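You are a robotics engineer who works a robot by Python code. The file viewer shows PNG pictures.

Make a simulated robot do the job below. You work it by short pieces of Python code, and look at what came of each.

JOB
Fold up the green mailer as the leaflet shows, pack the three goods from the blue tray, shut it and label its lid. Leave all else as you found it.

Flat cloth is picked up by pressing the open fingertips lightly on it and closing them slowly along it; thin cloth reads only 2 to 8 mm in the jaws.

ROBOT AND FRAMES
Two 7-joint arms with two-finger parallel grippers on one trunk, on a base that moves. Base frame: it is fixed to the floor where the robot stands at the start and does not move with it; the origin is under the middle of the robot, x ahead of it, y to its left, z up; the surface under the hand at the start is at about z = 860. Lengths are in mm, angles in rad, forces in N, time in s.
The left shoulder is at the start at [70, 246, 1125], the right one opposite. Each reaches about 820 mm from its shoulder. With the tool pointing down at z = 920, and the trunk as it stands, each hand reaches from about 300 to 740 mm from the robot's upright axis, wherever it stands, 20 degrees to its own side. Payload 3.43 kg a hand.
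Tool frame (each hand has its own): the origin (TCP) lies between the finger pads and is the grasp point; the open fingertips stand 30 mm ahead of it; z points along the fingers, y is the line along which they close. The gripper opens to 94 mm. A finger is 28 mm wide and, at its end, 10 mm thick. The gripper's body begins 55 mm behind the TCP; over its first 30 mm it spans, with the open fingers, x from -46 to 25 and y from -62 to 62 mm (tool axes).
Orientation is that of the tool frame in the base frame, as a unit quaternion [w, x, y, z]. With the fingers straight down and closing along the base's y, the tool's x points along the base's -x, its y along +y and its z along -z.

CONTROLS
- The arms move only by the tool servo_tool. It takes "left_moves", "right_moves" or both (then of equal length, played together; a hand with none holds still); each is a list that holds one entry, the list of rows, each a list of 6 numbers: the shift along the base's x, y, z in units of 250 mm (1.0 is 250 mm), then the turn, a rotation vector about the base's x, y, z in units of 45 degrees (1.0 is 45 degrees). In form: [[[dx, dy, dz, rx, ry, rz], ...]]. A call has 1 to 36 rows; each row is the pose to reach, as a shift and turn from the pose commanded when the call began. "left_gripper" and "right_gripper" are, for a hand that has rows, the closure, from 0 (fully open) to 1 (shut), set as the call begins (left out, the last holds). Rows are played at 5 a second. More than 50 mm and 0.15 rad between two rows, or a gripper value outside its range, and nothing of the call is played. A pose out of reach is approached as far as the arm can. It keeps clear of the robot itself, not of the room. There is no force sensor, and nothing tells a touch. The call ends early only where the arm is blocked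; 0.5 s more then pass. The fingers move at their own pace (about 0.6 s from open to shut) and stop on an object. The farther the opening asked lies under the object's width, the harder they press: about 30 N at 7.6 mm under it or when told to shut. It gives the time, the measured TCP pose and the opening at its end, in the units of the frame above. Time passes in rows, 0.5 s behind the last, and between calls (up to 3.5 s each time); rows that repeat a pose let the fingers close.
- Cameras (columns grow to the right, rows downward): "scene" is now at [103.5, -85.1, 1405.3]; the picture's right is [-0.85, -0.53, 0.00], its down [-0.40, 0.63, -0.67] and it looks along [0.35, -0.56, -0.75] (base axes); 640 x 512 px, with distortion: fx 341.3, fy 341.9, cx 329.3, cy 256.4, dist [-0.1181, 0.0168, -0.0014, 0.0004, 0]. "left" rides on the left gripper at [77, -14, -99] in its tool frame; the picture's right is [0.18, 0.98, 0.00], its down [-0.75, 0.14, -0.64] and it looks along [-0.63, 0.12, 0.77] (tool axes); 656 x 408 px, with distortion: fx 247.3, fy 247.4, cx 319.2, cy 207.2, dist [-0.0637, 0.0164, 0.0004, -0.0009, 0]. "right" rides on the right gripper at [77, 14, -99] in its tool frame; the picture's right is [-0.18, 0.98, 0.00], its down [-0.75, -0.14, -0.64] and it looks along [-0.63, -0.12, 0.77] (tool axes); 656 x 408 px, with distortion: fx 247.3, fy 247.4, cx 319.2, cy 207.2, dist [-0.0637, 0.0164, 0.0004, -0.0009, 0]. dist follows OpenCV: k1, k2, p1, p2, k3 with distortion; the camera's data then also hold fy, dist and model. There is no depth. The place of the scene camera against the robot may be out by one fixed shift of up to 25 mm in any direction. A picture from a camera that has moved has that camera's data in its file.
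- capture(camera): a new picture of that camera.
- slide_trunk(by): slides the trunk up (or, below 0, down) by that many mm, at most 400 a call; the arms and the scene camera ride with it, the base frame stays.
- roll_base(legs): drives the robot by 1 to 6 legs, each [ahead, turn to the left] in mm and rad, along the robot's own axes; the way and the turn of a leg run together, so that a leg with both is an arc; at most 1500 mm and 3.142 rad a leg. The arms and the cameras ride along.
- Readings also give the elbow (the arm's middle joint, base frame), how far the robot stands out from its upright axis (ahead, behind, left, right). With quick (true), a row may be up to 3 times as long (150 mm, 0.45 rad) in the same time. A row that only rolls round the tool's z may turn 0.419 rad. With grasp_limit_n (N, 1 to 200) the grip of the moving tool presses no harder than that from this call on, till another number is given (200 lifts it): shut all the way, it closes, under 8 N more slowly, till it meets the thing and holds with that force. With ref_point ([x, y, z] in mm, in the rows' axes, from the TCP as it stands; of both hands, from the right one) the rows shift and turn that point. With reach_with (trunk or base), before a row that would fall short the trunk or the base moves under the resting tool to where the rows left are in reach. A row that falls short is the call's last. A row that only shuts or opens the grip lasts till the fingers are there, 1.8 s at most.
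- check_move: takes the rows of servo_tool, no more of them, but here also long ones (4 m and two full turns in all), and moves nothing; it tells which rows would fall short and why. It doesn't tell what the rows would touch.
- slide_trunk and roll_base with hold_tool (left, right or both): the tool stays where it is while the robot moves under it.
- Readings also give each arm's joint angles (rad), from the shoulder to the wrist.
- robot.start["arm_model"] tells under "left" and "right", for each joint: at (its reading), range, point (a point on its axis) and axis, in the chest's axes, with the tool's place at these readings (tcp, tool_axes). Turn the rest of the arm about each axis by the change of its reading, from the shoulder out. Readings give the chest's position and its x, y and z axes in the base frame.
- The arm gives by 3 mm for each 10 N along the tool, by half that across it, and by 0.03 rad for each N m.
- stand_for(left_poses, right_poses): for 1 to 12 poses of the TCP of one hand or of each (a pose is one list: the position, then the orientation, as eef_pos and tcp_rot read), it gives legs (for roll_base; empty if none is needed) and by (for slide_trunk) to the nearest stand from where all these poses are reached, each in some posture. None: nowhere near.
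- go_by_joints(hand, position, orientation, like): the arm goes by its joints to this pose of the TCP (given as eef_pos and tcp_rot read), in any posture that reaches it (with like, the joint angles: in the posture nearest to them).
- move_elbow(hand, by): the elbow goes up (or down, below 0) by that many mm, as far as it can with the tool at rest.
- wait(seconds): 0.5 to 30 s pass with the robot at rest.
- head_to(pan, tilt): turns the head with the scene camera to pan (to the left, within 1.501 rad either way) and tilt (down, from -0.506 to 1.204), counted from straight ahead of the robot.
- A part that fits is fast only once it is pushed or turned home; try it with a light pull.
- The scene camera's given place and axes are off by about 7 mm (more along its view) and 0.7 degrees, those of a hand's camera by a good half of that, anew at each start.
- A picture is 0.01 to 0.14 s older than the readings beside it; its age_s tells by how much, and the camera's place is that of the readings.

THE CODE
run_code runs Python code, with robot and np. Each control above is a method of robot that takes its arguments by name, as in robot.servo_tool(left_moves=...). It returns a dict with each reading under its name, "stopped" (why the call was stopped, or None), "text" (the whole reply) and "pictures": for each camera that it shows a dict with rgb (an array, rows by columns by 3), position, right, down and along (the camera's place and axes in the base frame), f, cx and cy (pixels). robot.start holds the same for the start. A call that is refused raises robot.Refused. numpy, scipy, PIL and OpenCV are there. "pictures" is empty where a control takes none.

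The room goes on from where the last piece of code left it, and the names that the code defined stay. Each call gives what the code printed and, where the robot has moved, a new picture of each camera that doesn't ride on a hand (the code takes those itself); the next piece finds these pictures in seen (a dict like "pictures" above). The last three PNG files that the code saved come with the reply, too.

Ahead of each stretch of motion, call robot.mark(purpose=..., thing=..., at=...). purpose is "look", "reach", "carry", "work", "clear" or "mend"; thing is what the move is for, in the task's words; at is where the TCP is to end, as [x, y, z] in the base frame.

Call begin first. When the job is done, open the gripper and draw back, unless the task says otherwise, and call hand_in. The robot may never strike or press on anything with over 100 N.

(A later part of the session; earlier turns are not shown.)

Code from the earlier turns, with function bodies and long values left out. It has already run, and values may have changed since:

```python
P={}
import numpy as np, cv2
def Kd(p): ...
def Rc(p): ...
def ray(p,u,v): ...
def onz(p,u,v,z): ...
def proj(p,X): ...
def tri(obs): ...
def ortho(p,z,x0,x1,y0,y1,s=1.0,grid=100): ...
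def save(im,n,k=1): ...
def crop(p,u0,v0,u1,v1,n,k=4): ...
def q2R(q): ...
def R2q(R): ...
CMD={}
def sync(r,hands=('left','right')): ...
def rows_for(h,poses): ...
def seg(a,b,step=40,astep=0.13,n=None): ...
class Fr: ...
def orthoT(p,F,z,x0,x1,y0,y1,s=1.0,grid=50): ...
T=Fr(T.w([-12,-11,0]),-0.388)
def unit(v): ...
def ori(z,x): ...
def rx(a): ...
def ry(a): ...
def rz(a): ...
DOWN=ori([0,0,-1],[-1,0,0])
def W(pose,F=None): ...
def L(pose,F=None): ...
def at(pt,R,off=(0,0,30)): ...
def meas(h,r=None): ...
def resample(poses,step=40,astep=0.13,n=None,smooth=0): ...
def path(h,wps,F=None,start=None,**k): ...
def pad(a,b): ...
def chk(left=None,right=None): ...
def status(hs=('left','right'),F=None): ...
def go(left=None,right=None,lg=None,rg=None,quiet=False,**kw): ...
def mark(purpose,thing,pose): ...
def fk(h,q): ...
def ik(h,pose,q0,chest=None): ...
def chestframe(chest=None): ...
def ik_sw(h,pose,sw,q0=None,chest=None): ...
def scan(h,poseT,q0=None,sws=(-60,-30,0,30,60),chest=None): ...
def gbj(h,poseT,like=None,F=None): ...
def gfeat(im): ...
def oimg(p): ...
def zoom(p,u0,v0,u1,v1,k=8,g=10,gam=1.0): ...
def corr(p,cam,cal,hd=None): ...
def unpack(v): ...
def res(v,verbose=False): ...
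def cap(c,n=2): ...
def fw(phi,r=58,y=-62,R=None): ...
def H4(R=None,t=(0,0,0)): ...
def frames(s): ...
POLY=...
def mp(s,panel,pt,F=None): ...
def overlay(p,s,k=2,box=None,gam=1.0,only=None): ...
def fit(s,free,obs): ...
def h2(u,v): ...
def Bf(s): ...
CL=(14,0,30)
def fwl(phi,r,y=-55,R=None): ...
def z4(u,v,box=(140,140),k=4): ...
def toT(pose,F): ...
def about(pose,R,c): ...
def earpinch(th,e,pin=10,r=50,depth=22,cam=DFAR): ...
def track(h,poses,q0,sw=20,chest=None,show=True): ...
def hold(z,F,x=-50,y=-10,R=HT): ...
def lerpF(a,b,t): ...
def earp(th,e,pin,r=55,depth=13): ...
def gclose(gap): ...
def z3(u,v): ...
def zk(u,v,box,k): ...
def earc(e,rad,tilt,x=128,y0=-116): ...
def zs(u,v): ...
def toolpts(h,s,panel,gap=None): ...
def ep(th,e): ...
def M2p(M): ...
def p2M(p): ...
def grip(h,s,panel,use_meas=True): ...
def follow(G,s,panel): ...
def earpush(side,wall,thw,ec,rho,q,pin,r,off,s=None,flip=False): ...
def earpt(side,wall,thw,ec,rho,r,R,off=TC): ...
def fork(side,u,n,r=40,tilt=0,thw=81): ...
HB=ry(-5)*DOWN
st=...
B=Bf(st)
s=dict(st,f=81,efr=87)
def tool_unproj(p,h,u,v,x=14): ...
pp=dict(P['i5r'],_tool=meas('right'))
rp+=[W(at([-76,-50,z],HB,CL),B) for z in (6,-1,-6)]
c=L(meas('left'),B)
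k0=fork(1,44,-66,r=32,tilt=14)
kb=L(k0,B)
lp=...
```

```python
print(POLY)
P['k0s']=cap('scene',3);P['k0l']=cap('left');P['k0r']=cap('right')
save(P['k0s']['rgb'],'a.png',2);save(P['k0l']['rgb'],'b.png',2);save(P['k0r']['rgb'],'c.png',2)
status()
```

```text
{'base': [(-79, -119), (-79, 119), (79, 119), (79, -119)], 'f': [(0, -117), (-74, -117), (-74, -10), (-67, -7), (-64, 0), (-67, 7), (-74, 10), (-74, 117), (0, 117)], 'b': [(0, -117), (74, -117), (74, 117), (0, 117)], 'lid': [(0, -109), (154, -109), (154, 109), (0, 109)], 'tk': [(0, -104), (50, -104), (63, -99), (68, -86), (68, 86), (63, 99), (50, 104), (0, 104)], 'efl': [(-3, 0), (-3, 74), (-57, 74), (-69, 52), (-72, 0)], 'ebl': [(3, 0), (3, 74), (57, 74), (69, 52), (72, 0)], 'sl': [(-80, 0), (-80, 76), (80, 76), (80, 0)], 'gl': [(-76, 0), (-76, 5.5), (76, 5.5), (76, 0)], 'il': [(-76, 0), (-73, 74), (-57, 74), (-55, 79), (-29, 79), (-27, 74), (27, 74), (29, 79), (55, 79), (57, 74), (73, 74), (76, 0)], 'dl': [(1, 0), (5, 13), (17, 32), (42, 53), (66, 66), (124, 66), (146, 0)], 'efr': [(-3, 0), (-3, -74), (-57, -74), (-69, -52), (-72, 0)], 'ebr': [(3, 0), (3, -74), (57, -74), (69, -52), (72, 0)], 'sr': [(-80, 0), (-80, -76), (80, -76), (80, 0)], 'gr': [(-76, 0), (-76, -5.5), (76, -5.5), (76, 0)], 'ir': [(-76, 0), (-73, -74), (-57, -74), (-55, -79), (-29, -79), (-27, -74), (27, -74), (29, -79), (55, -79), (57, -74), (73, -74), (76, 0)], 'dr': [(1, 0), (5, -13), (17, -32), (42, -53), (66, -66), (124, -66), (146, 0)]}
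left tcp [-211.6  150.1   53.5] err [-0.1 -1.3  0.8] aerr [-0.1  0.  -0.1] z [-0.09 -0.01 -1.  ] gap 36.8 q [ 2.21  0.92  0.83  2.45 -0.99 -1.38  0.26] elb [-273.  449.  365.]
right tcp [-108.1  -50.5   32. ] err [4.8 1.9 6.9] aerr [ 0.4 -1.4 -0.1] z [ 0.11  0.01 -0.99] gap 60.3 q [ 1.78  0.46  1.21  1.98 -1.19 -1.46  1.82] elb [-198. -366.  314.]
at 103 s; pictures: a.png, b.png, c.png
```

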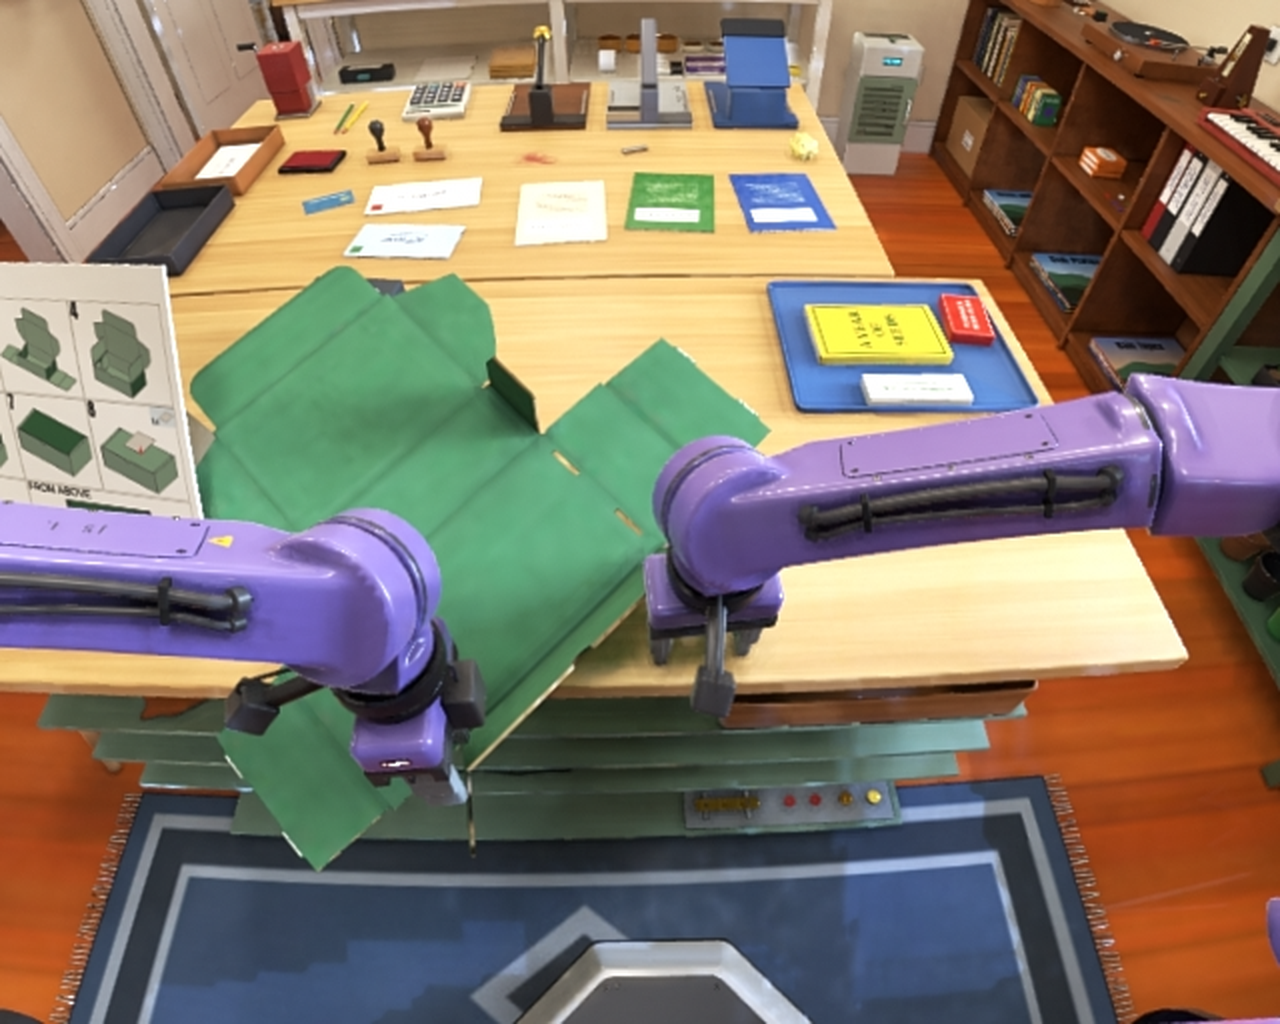

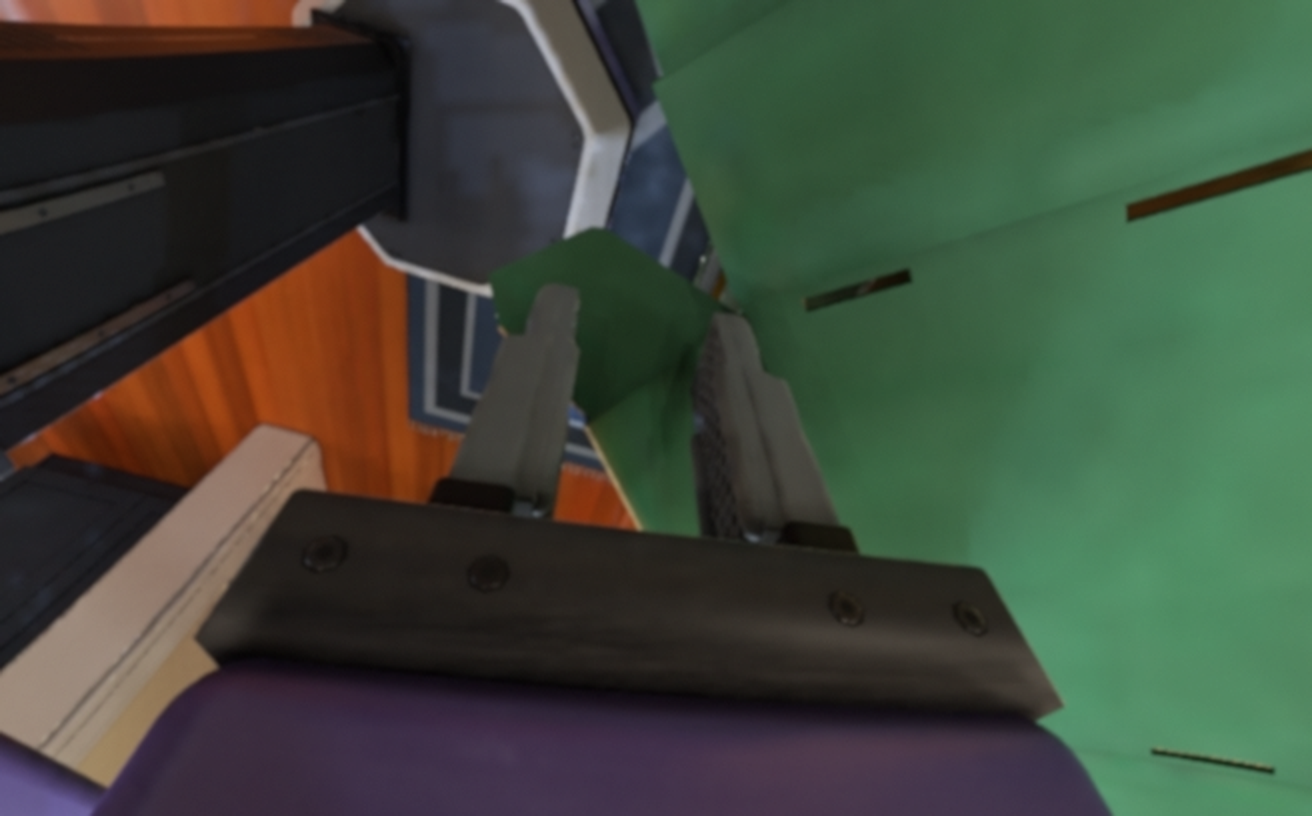

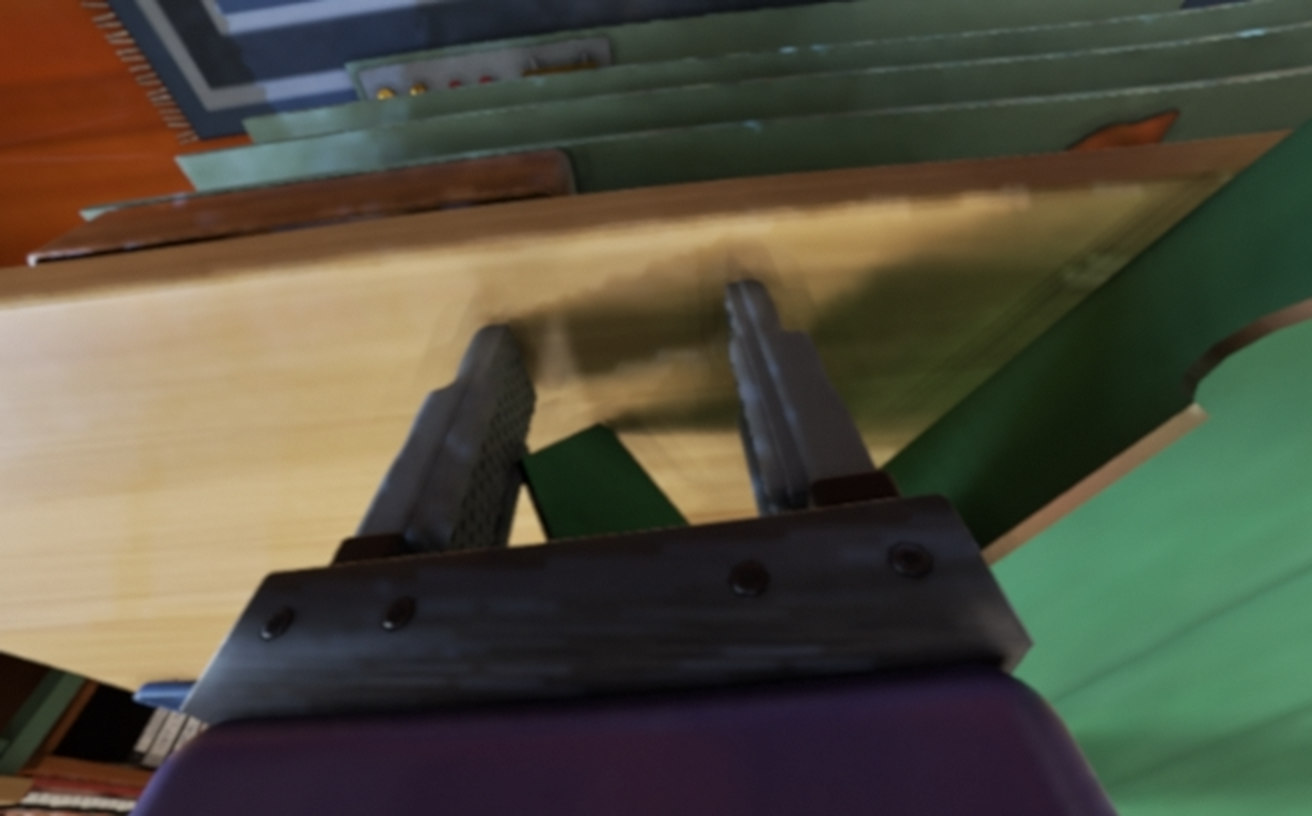

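```python
s_=P['k0s'];l_=P['k0l'];r_=P['k0r']
st0=dict(st)
obs=[(s_,'ir',(73,-74),h2(663,338)),(s_,'ir',(-73,-74),h2(771,430)),(s_,'base',(79,-119),h2(541,433)),(s_,'base',(42,-113.7),h2(567,462)),(s_,'base',(-42,-113.7),h2(628,521)),
(s_,'il',(-73,74),h2(319,870)),(s_,'il',(73,74),h2(218,738)),(s_,'f',(-74,117),h2(471,771)),(l_,'base',(-42,113.7),h2(858,290)),(l_,'f',(-74,117),h2(588,422)),
(s_,'efl',(-57,74),h2(473,850))]
t=dict(st,x=-70,y=120,yaw=42)
t=fit(t,['x','y','yaw','f','efl','sl','sr'],obs)
save(overlay(s_,t,2),'a.png');save(overlay(l_,t,2),'b.png');save(overlay(r_,t,2),'c.png')
```

```text
{'x': -35.5, 'y': 122.9, 'yaw': 42.9, 'f': 19.6, 'efl': -51.0, 'sl': -13.6, 'sr': 28.7} res [-8.6 11.2 -9.4 -0.5  4.9 19.8  1.4 16.1 -1.   9.9 -5.4 -3.4  5.9 -1.4
 14.8  4.1 14.5  0.7 -5.2  8.1 -0.8 -2.6]
at 103 s; pictures: a.png, b.png, c.png
```

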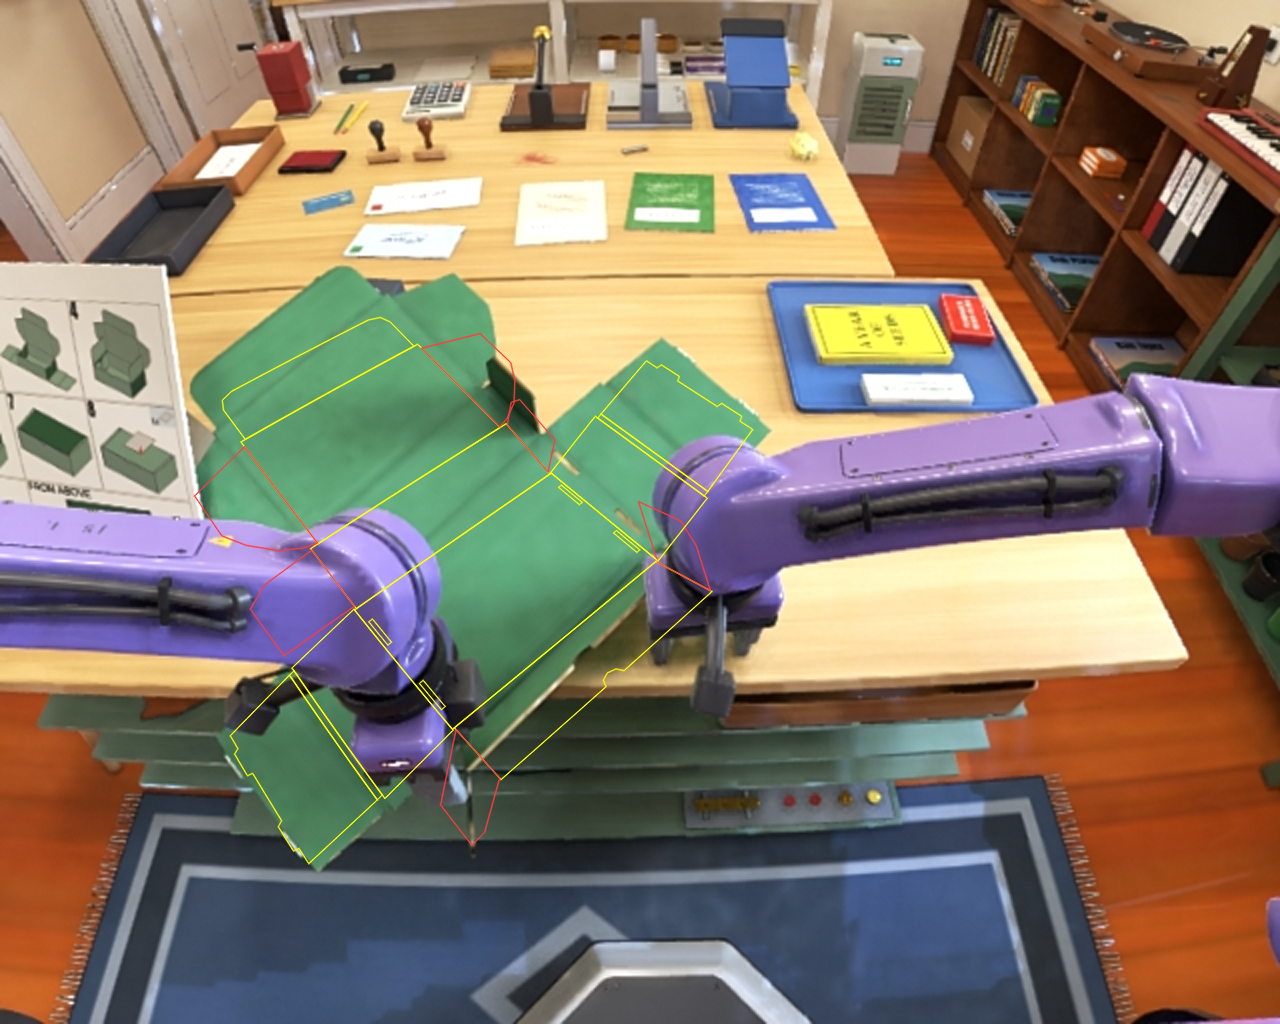

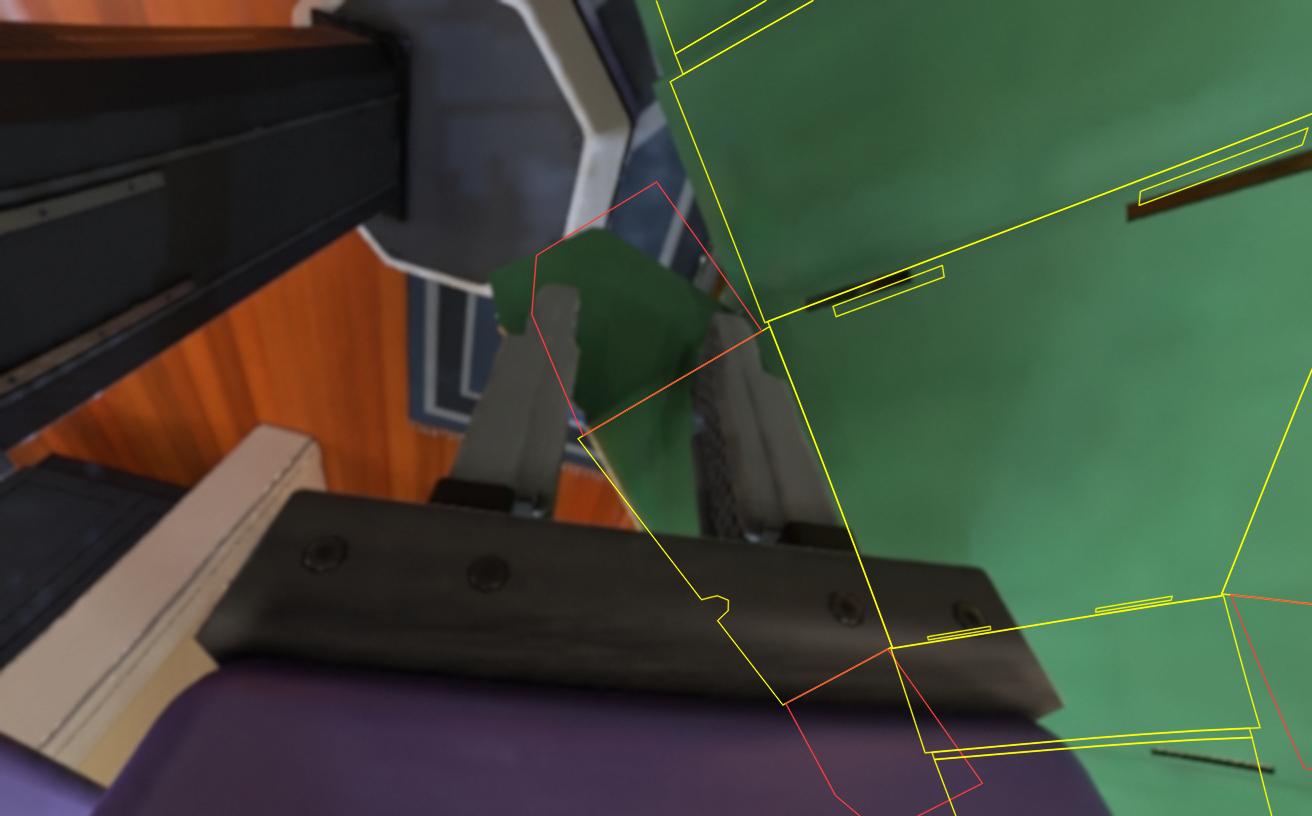

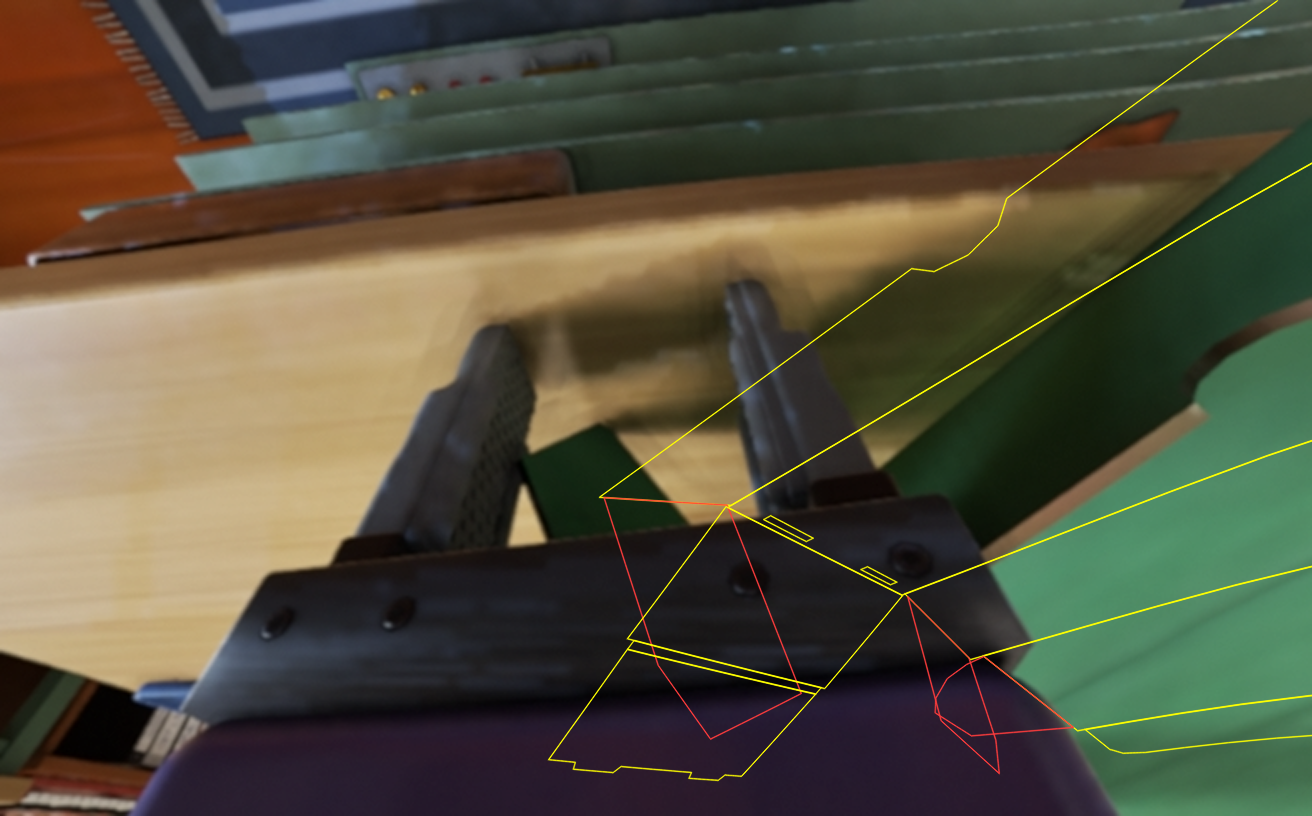

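```python
t=dict(st,x=-70,y=120,yaw=42,f=50,pitch=-10,z=20)
obs2=obs+[(l_,'sl',(-80,76),h2(654,84)),(l_,'base',(-42,-113.7),h2(1212,761)),(l_,'base',(25.5,113.7),h2(1128,213)),(r_,'f',(-74,-10),h2(1195,395)),(l_,'efl',(-3,74),h2(600,228))]
t=fit(t,['x','y','z','yaw','pitch','roll','f','efl','sl','sr'],obs2)
save(overlay(s_,t,2),'a.png');save(overlay(l_,t,2),'b.png');save(overlay(r_,t,2),'c.png')
```

```text
{'x': -36.1, 'y': 137.3, 'z': 30.8, 'yaw': 45.1, 'pitch': 6.7, 'roll': -23.3, 'f': 18.4, 'efl': -38.4, 'sl': 18.1, 'sr': -25.3} res [-17.8  11.2 -18.6  -9.4 -14.6  -2.1 -17.3  -6.8 -17.6 -17.1  -7.8  -1.
   4.9   5.1  11.4   5.3  10.9  -5.2  -5.3   0.7   5.1  -4.1   2.3   3.3
 -66.   14.3 -14.5 -19.2  -0.9  17.3  32.3 -10.4]
at 103 s; pictures: a.png, b.png, c.png
```

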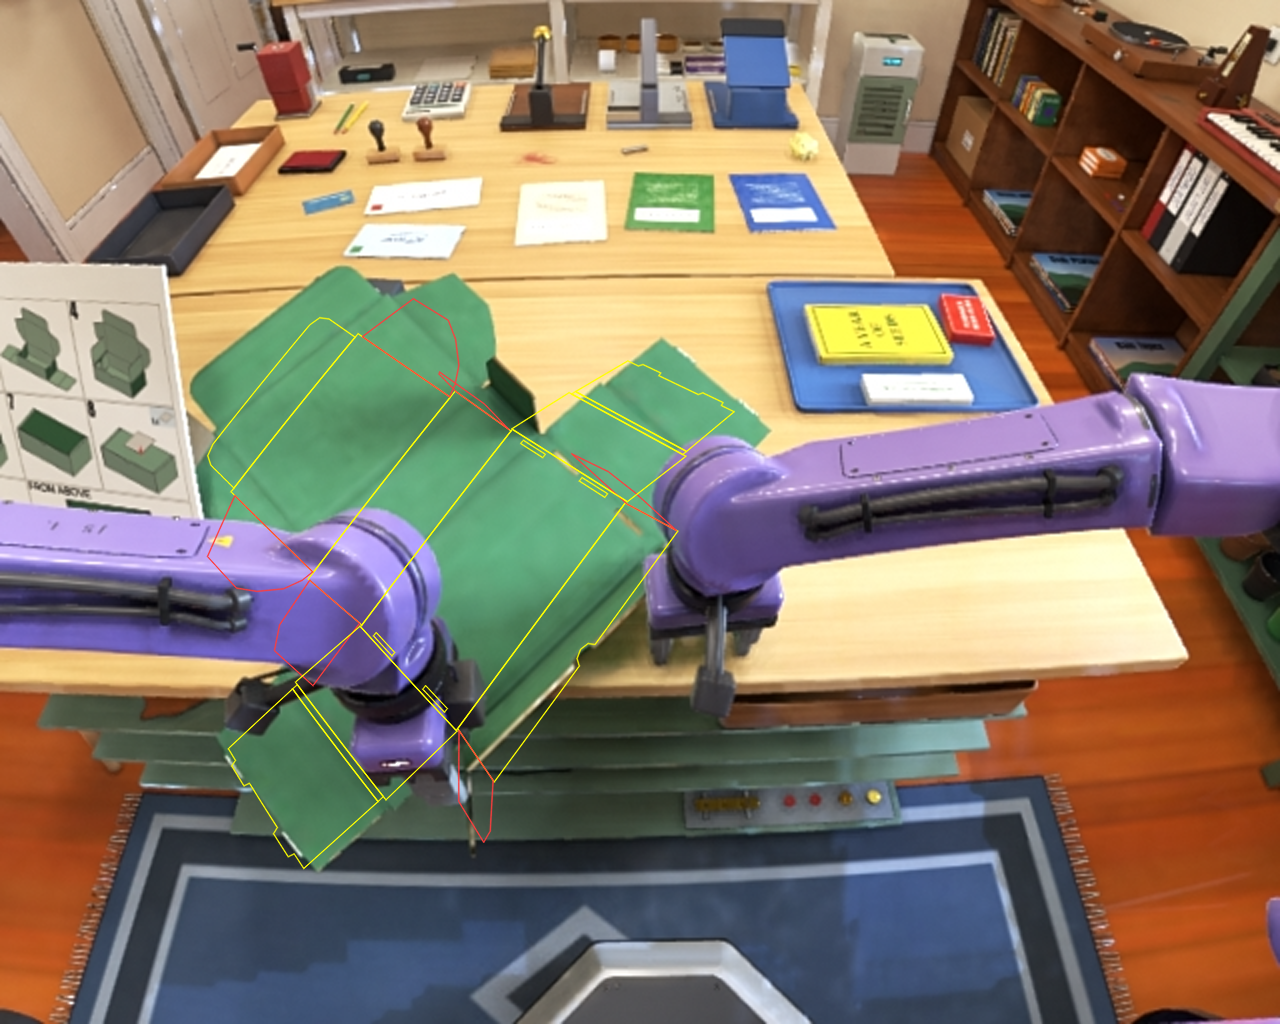

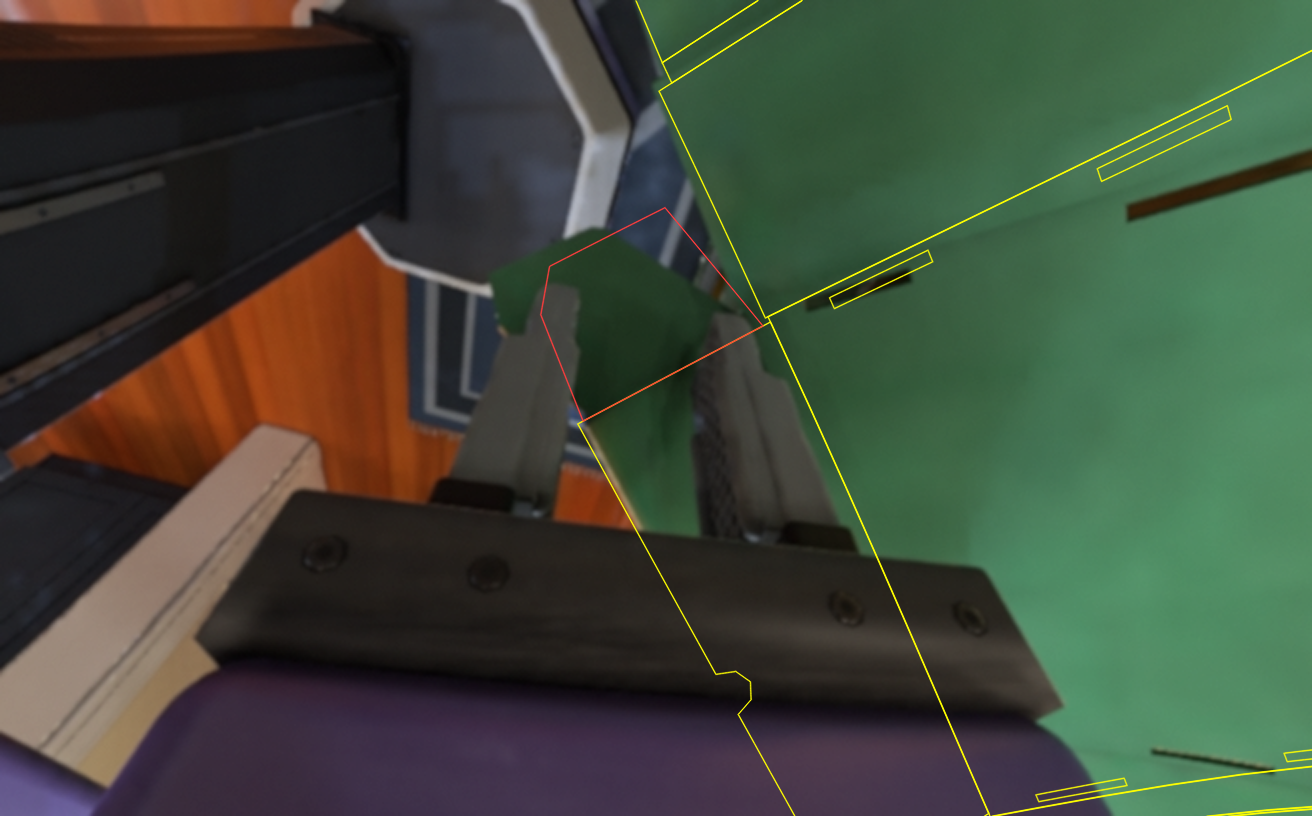

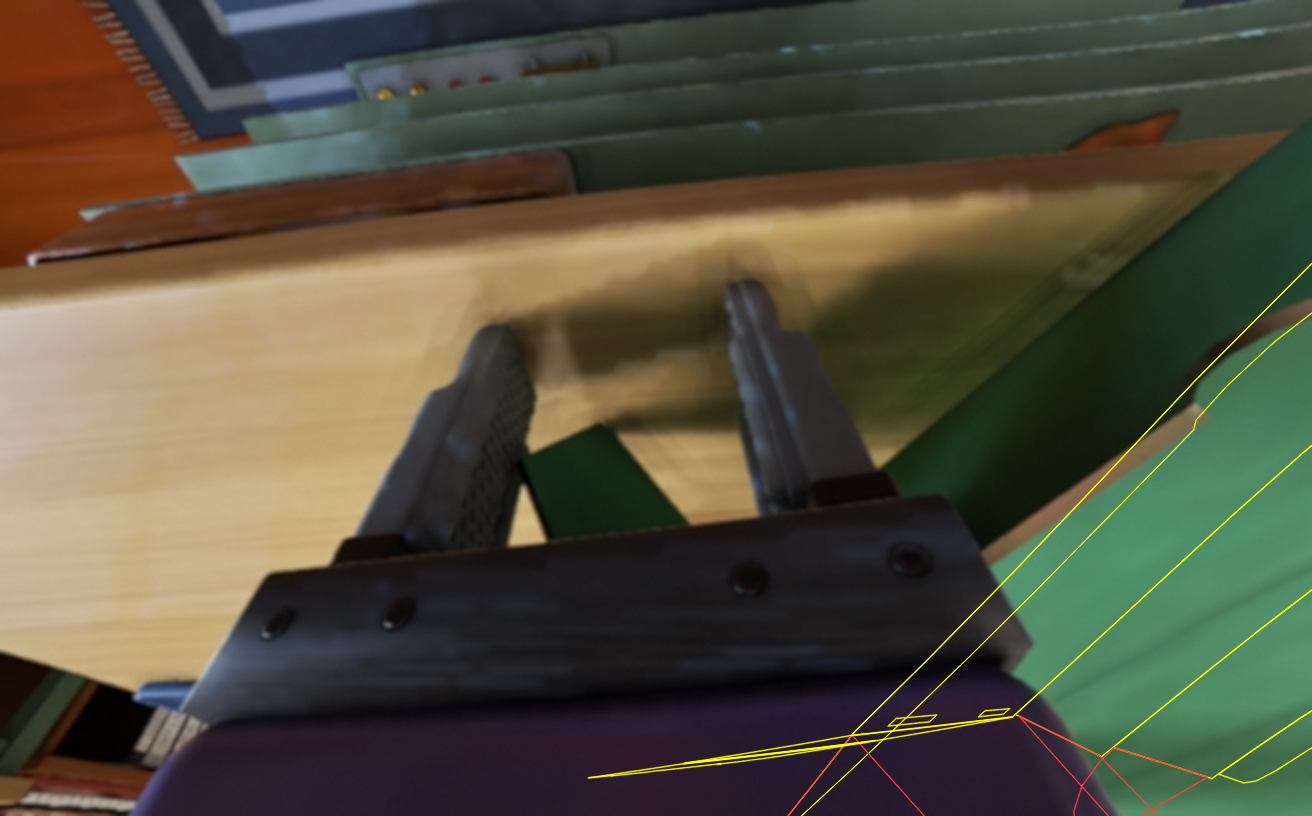

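```python
t=dict(st,x=-50,y=120,yaw=42,f=45,pitch=-10,z=20)
obs2=obs+[(l_,'sl',(-80,76),h2(654,84)),(l_,'base',(42,-113.7),h2(1212,761)),(l_,'base',(25.5,113.7),h2(1128,213)),(l_,'efl',(-3,74),h2(600,228))]
t=fit(t,['x','y','z','yaw','pitch','roll','f','efl','sl','sr'],obs2)
save(overlay(s_,t,2),'a.png');save(overlay(l_,t,2),'b.png');save(overlay(r_,t,2),'c.png')
```

```text
{'x': -48.7, 'y': 119.6, 'z': 33.1, 'yaw': 45.1, 'pitch': -14.0, 'roll': -14.4, 'f': 64.9, 'efl': -50.2, 'sl': 0.0, 'sr': -1.4} res [-1.1 -0.3 -0.5  0.1  0.3 -0.5 -1.4 -0.5 -0.2  0.2 -0.7  0.  -0.9 -0.7
 -2.1 -0.2 -0.9  0.3 -0.4  0.6  0.2  2.7  1.7  0.8 -0.5 -0.2 -0.4 -0.
  0.9  0.2]
at 103 s; pictures: a.png, b.png, c.png
```

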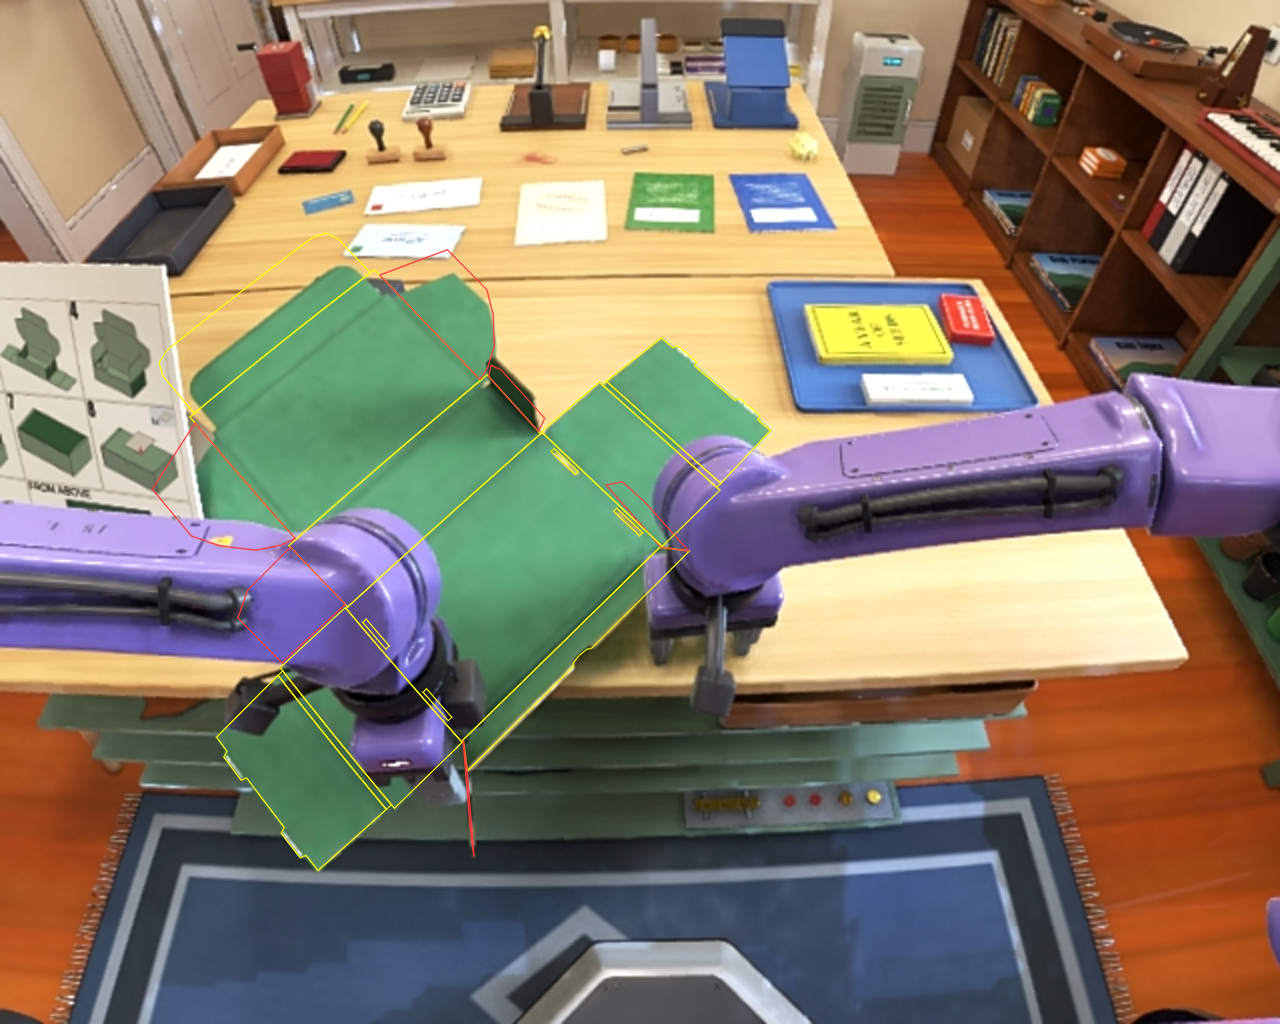

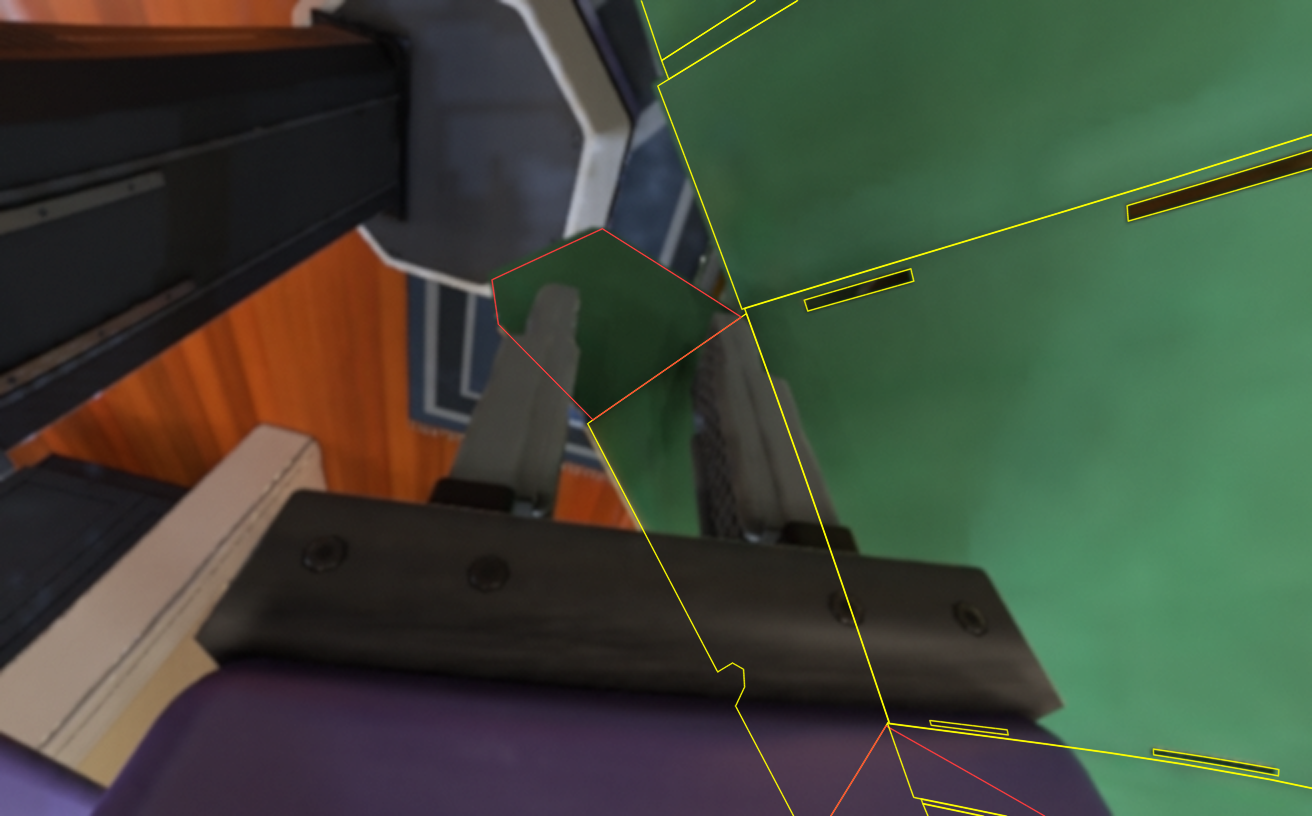

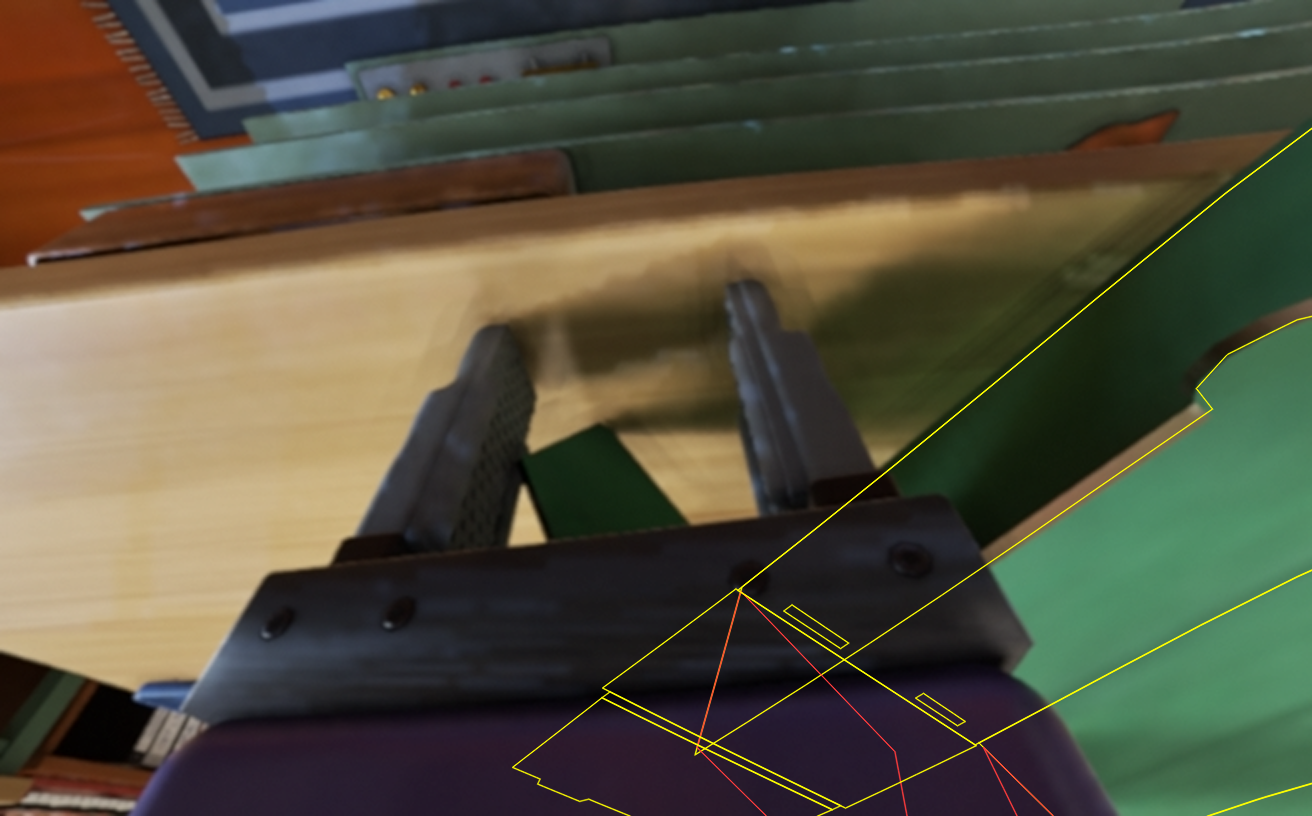

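```python
t['efr']=-60
obs3=obs2+[(r_,'efr',(-3,-74),h2(603,424)),(r_,'efr',(-57,-74),h2(522,462)),(r_,'f',(-74,-10),h2(1205,410)),
 (s_,'lid',(154,109),h2(216,432)),(s_,'b',(74,-117),h2(487,379)),(s_,'lid',(154,-109),h2(386,294)),(s_,'dr',(124,-66),h2(455,273))]
t=fit(t,['x','y','z','yaw','pitch','roll','f','efl','efr','sl','sr','b','lid'],obs3)
save(overlay(s_,t,2),'a.png');save(overlay(r_,t,2),'c.png')
for nm in ['base','f','efl','efr','b','lid','tk','dl','il','ir']:
    print(nm,[tuple(mp(t,nm,q).round().astype(int).tolist()) for q in POLY[nm]])
print('left in efl');toolpts('left',t,'efl');print('left in f');toolpts('left',t,'f');print('right in efr');toolpts('right',t,'efr');print('right in f');toolpts('right',t,'f')
```

```text
{'x': -48.6, 'y': 119.5, 'z': 33.1, 'yaw': 45.2, 'pitch': -14.5, 'roll': -14.2, 'f': 65.5, 'efl': -50.2, 'efr': -94.9, 'sl': -0.2, 'sr': -1.0, 'b': 9.4, 'lid': -11.0} res [-1.  -0.4 -0.5  0.2  0.4 -0.5 -1.4 -0.5 -0.1  0.4 -0.6 -0.  -1.2 -0.7
 -2.  -0.4 -1.   0.5  0.1  0.9  0.2  2.7  1.8  1.  -0.8 -0.4 -0.1  0.4
  0.8  0.1  0.8 -0.1 -0.1  0.6  0.2 -0.7 -0.6  0.6  0.3  0.1  0.5  0.3
 -0.5 -0.4]
base [(-26, -21, 44), (-179, 152, -12), (-72, 260, 27), (82, 87, 84)]
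f [(-27, -20, 44), (-71, -41, 99), (-140, 37, 74), (-138, 41, 68), (-141, 47, 64), (-147, 51, 64), (-153, 51, 69), (-222, 129, 44), (-178, 150, -12)]
efl [(-180, 149, -10), (-237, 148, -56), (-270, 133, -16), (-260, 130, 7), (-221, 130, 42)]
efr [(-29, -21, 46), (-68, -62, -1), (-100, -78, 39), (-96, -69, 62), (-70, -40, 98)]
b [(81, 89, 83), (126, 139, 113), (-25, 309, 57), (-70, 259, 27)]
lid [(121, 145, 111), (228, 251, 145), (87, 409, 93), (-19, 303, 59)]
tk [(224, 254, 144), (259, 289, 155), (265, 301, 157), (260, 314, 155), (149, 439, 114), (137, 445, 110), (125, 440, 106), (90, 405, 94)]
dl [(-19, 304, 59), (-24, 316, 57), (-28, 338, 55), (-25, 371, 56), (-16, 396, 58), (24, 436, 71), (81, 404, 91)]
il [(-230, 213, -31), (-275, 269, -49), (-264, 280, -45), (-266, 285, -45), (-249, 302, -39), (-244, 300, -37), (-207, 337, -24), (-209, 342, -24), (-191, 360, -18), (-187, 358, -16), (-176, 369, -12), (-126, 317, 7)]
ir [(29, -78, 63), (80, -130, 80), (91, -119, 84), (95, -121, 86), (113, -103, 92), (111, -98, 92), (148, -61, 105), (152, -63, 107), (170, -46, 113), (168, -41, 113), (179, -30, 117), (133, 26, 101)]
left in efl
low tip +x [-58.3  19.2  30.4]
low tip -x [-65.   17.9   3.2]
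up tip +x [-33.3  -7.3  25.5]
up tip -x [-39.9  -8.6  -1.7]
low mid +x [-92.2 -14.8  40.4]
low mid -x [-98.9 -16.1  13.2]
up mid +x [-67.2 -41.3  35.5]
up mid -x [-73.9 -42.6   8.3]
left in f
low tip +x [-58.3 152.6   4.7]
low tip -x [-65.  130.9 -11.6]
up tip +x [-33.3 131.9  22. ]
up tip -x [-39.9 110.2   5.6]
low mid +x [-92.2 138.6  37.2]
low mid -x [-98.9 116.9  20.8]
up mid +x [-67.2 117.8  54.4]
up mid -x [-73.9  96.1  38. ]
right in efr
low tip +x [ -39.1 -108.7  -13.9]
low tip -x [-24.3 -90.8   1.7]
up tip +x [-25.1 -77.2 -63.4]
up tip -x [-10.3 -59.3 -47.8]
low mid +x [-79.1 -81.1  -7.7]
low mid -x [-64.3 -63.2   7.9]
up mid +x [-65.1 -49.6 -57.1]
up mid -x [-50.3 -31.7 -41.5]
right in f
low tip +x [ -39.1  -93.9 -107.1]
low tip -x [ -24.3 -111.   -90.6]
up tip +x [-25.1 -47.3 -71.5]
up tip -x [-10.3 -64.3 -55. ]
low mid +x [ -79.1 -102.4  -80.1]
low mid -x [ -64.3 -119.5  -63.6]
up mid +x [-65.1 -55.8 -44.6]
up mid -x [-50.3 -72.9 -28. ]
at 103 s; pictures: a.png, c.png
```

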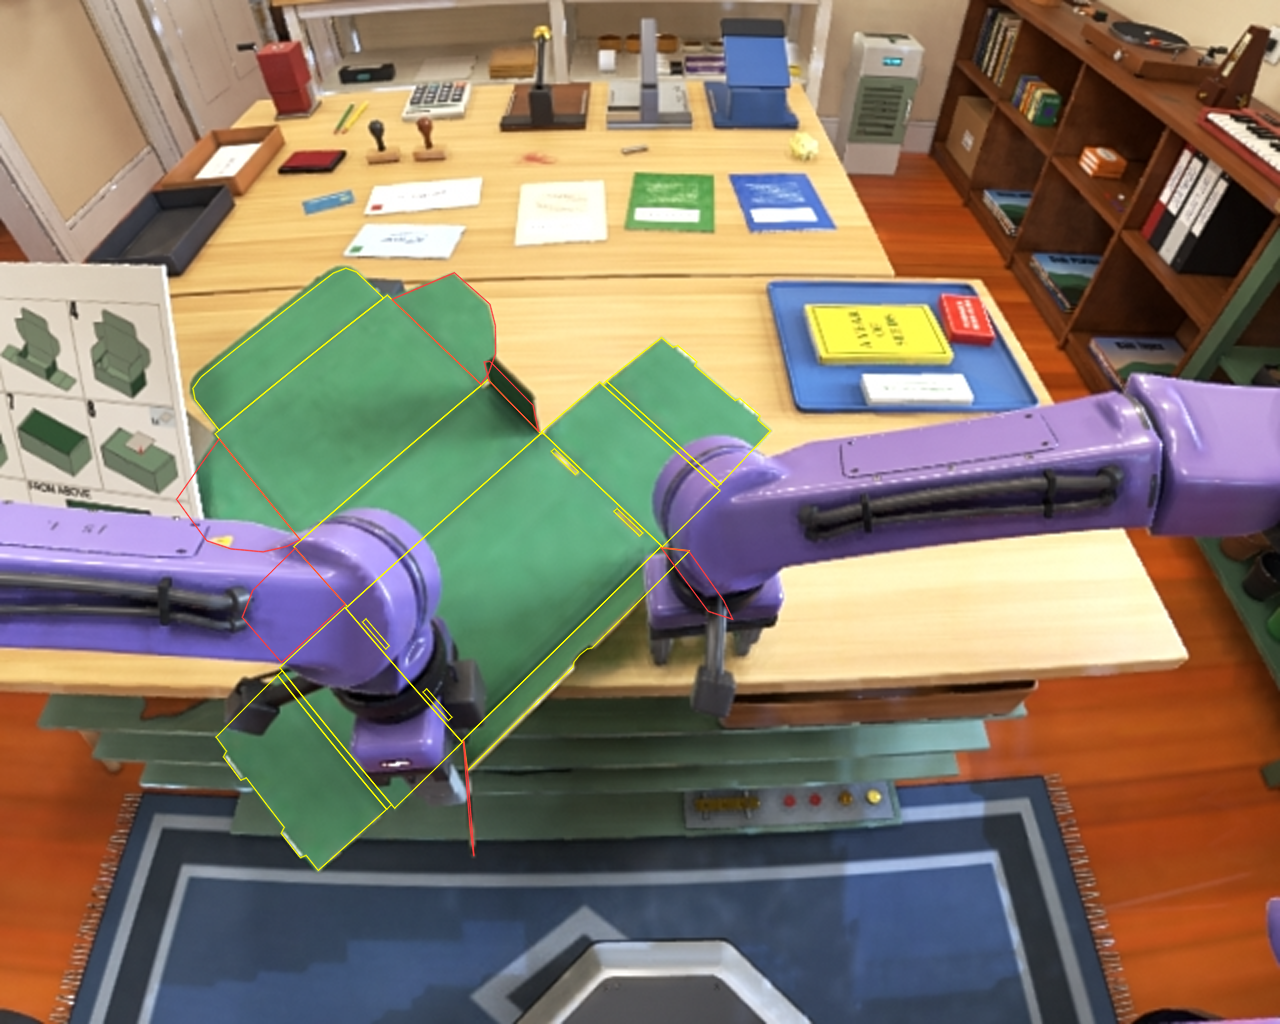

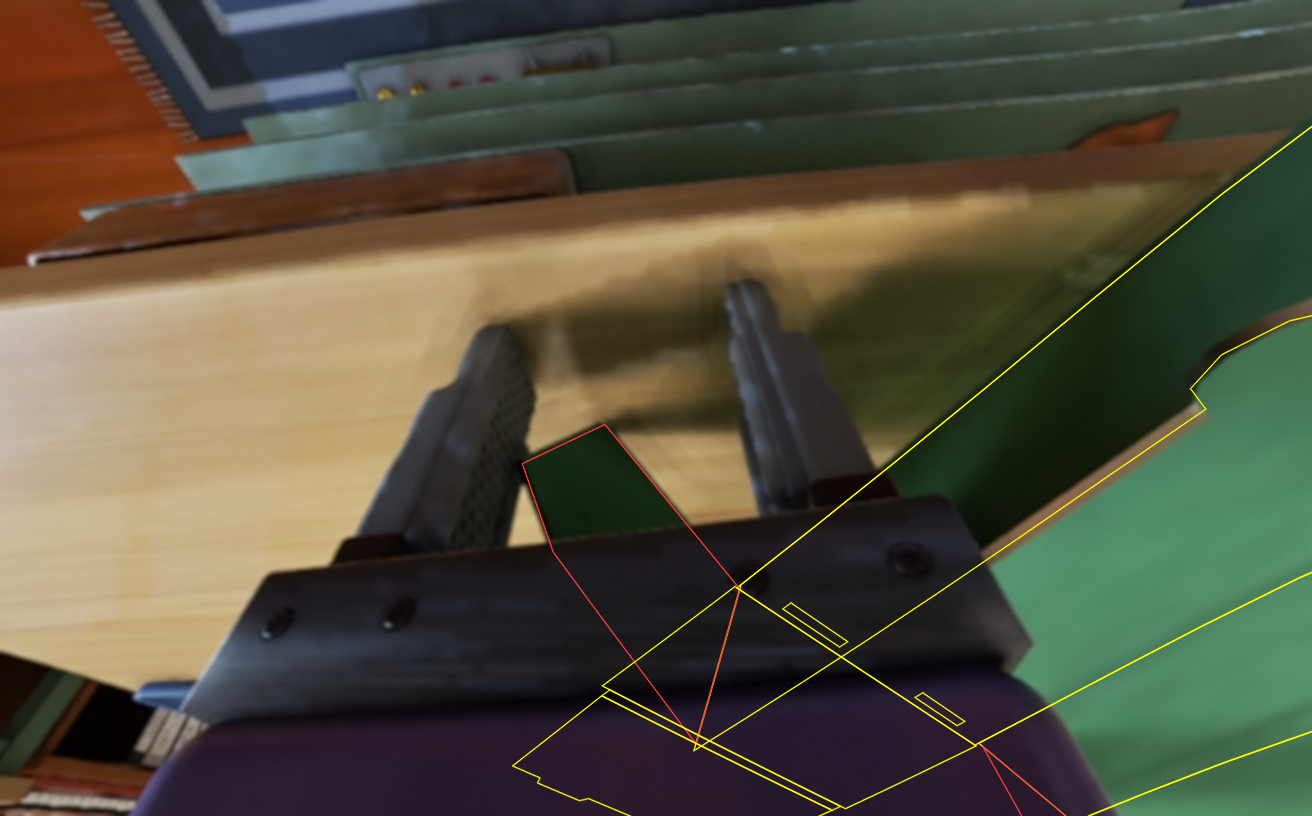

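```python
print(list(P.keys()))
ks=[k for k in P if k.endswith('s')]
print(ks)
for k in ks[-4:]: print(k,T.l(P[k]['position']).round(1),np.round(P[k]['along'],3))
save(P[ks[-3]]['rgb'],'a.png',2)
print(proj(s_,T.w([25,352,0]))*2)
```

```text
['scene', 'left', 'right', 'leaf', 'leaf2', 'floor', 'right2', 'front', 'l1', 'r1', 'l2', 'l3', 'r2', 's2', 'l4', 'f1r', 'f1l', 'f1s', 'f2r', 'f2l', 'f2s', 'f3r', 'f3s', 'f4r', 'f4l', 'f4s', 'f5r', 'f5l', 'f5s', 'f6r', 'f6l', 'f6s', 'f7r', 'f7l', 'f7s', 'g1r', 'g1l', 'g1s', 'g2r', 'g2s', 'g3r', 'g3s', 'g4r', 'g5r', 'g5s', 'g6r', 'g6s', 'g7r', 'g7s', 'g8r', 'g8s', 'g9r', 'g9s', 'h1r', 'h1s', 'h2r', 'h2s', 'h2l', 'h3r', 'h3s', 'h3l', 'h4r', 'h4s', 'h4l', 'i1r', 'i1s', 'i1l', 'i2r', 'i2s', 'i2l', 'i3r', 'i3s', 'i3l', 'i4r', 'i5r', 'i5s', 'j1l', 'j1s', 'j1r', 'k0s', 'k0l', 'k0r']
['f1s', 'f2s', 'f3s', 'f4s', 'f5s', 'f6s', 'f7s', 'g1s', 'g2s', 'g3s', 'g5s', 'g6s', 'g7s', 'g8s', 'g9s', 'h1s', 'h2s', 'h3s', 'h4s', 'i1s', 'i2s', 'i3s', 'i5s', 'j1s', 'k0s']
i3s [-3.832e+02 -4.000e-01  5.376e+02] [ 0.565 -0.265 -0.782]
i5s [-383.1   -0.6  535.4] [ 0.565 -0.265 -0.782]
j1s [-383.1   -1.2  538.9] [ 0.565 -0.264 -0.782]
k0s [-383.1   -1.2  538.9] [ 0.565 -0.264 -0.782]
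[288.99061108 539.87368411]
at 103 s; pictures: a.png
```

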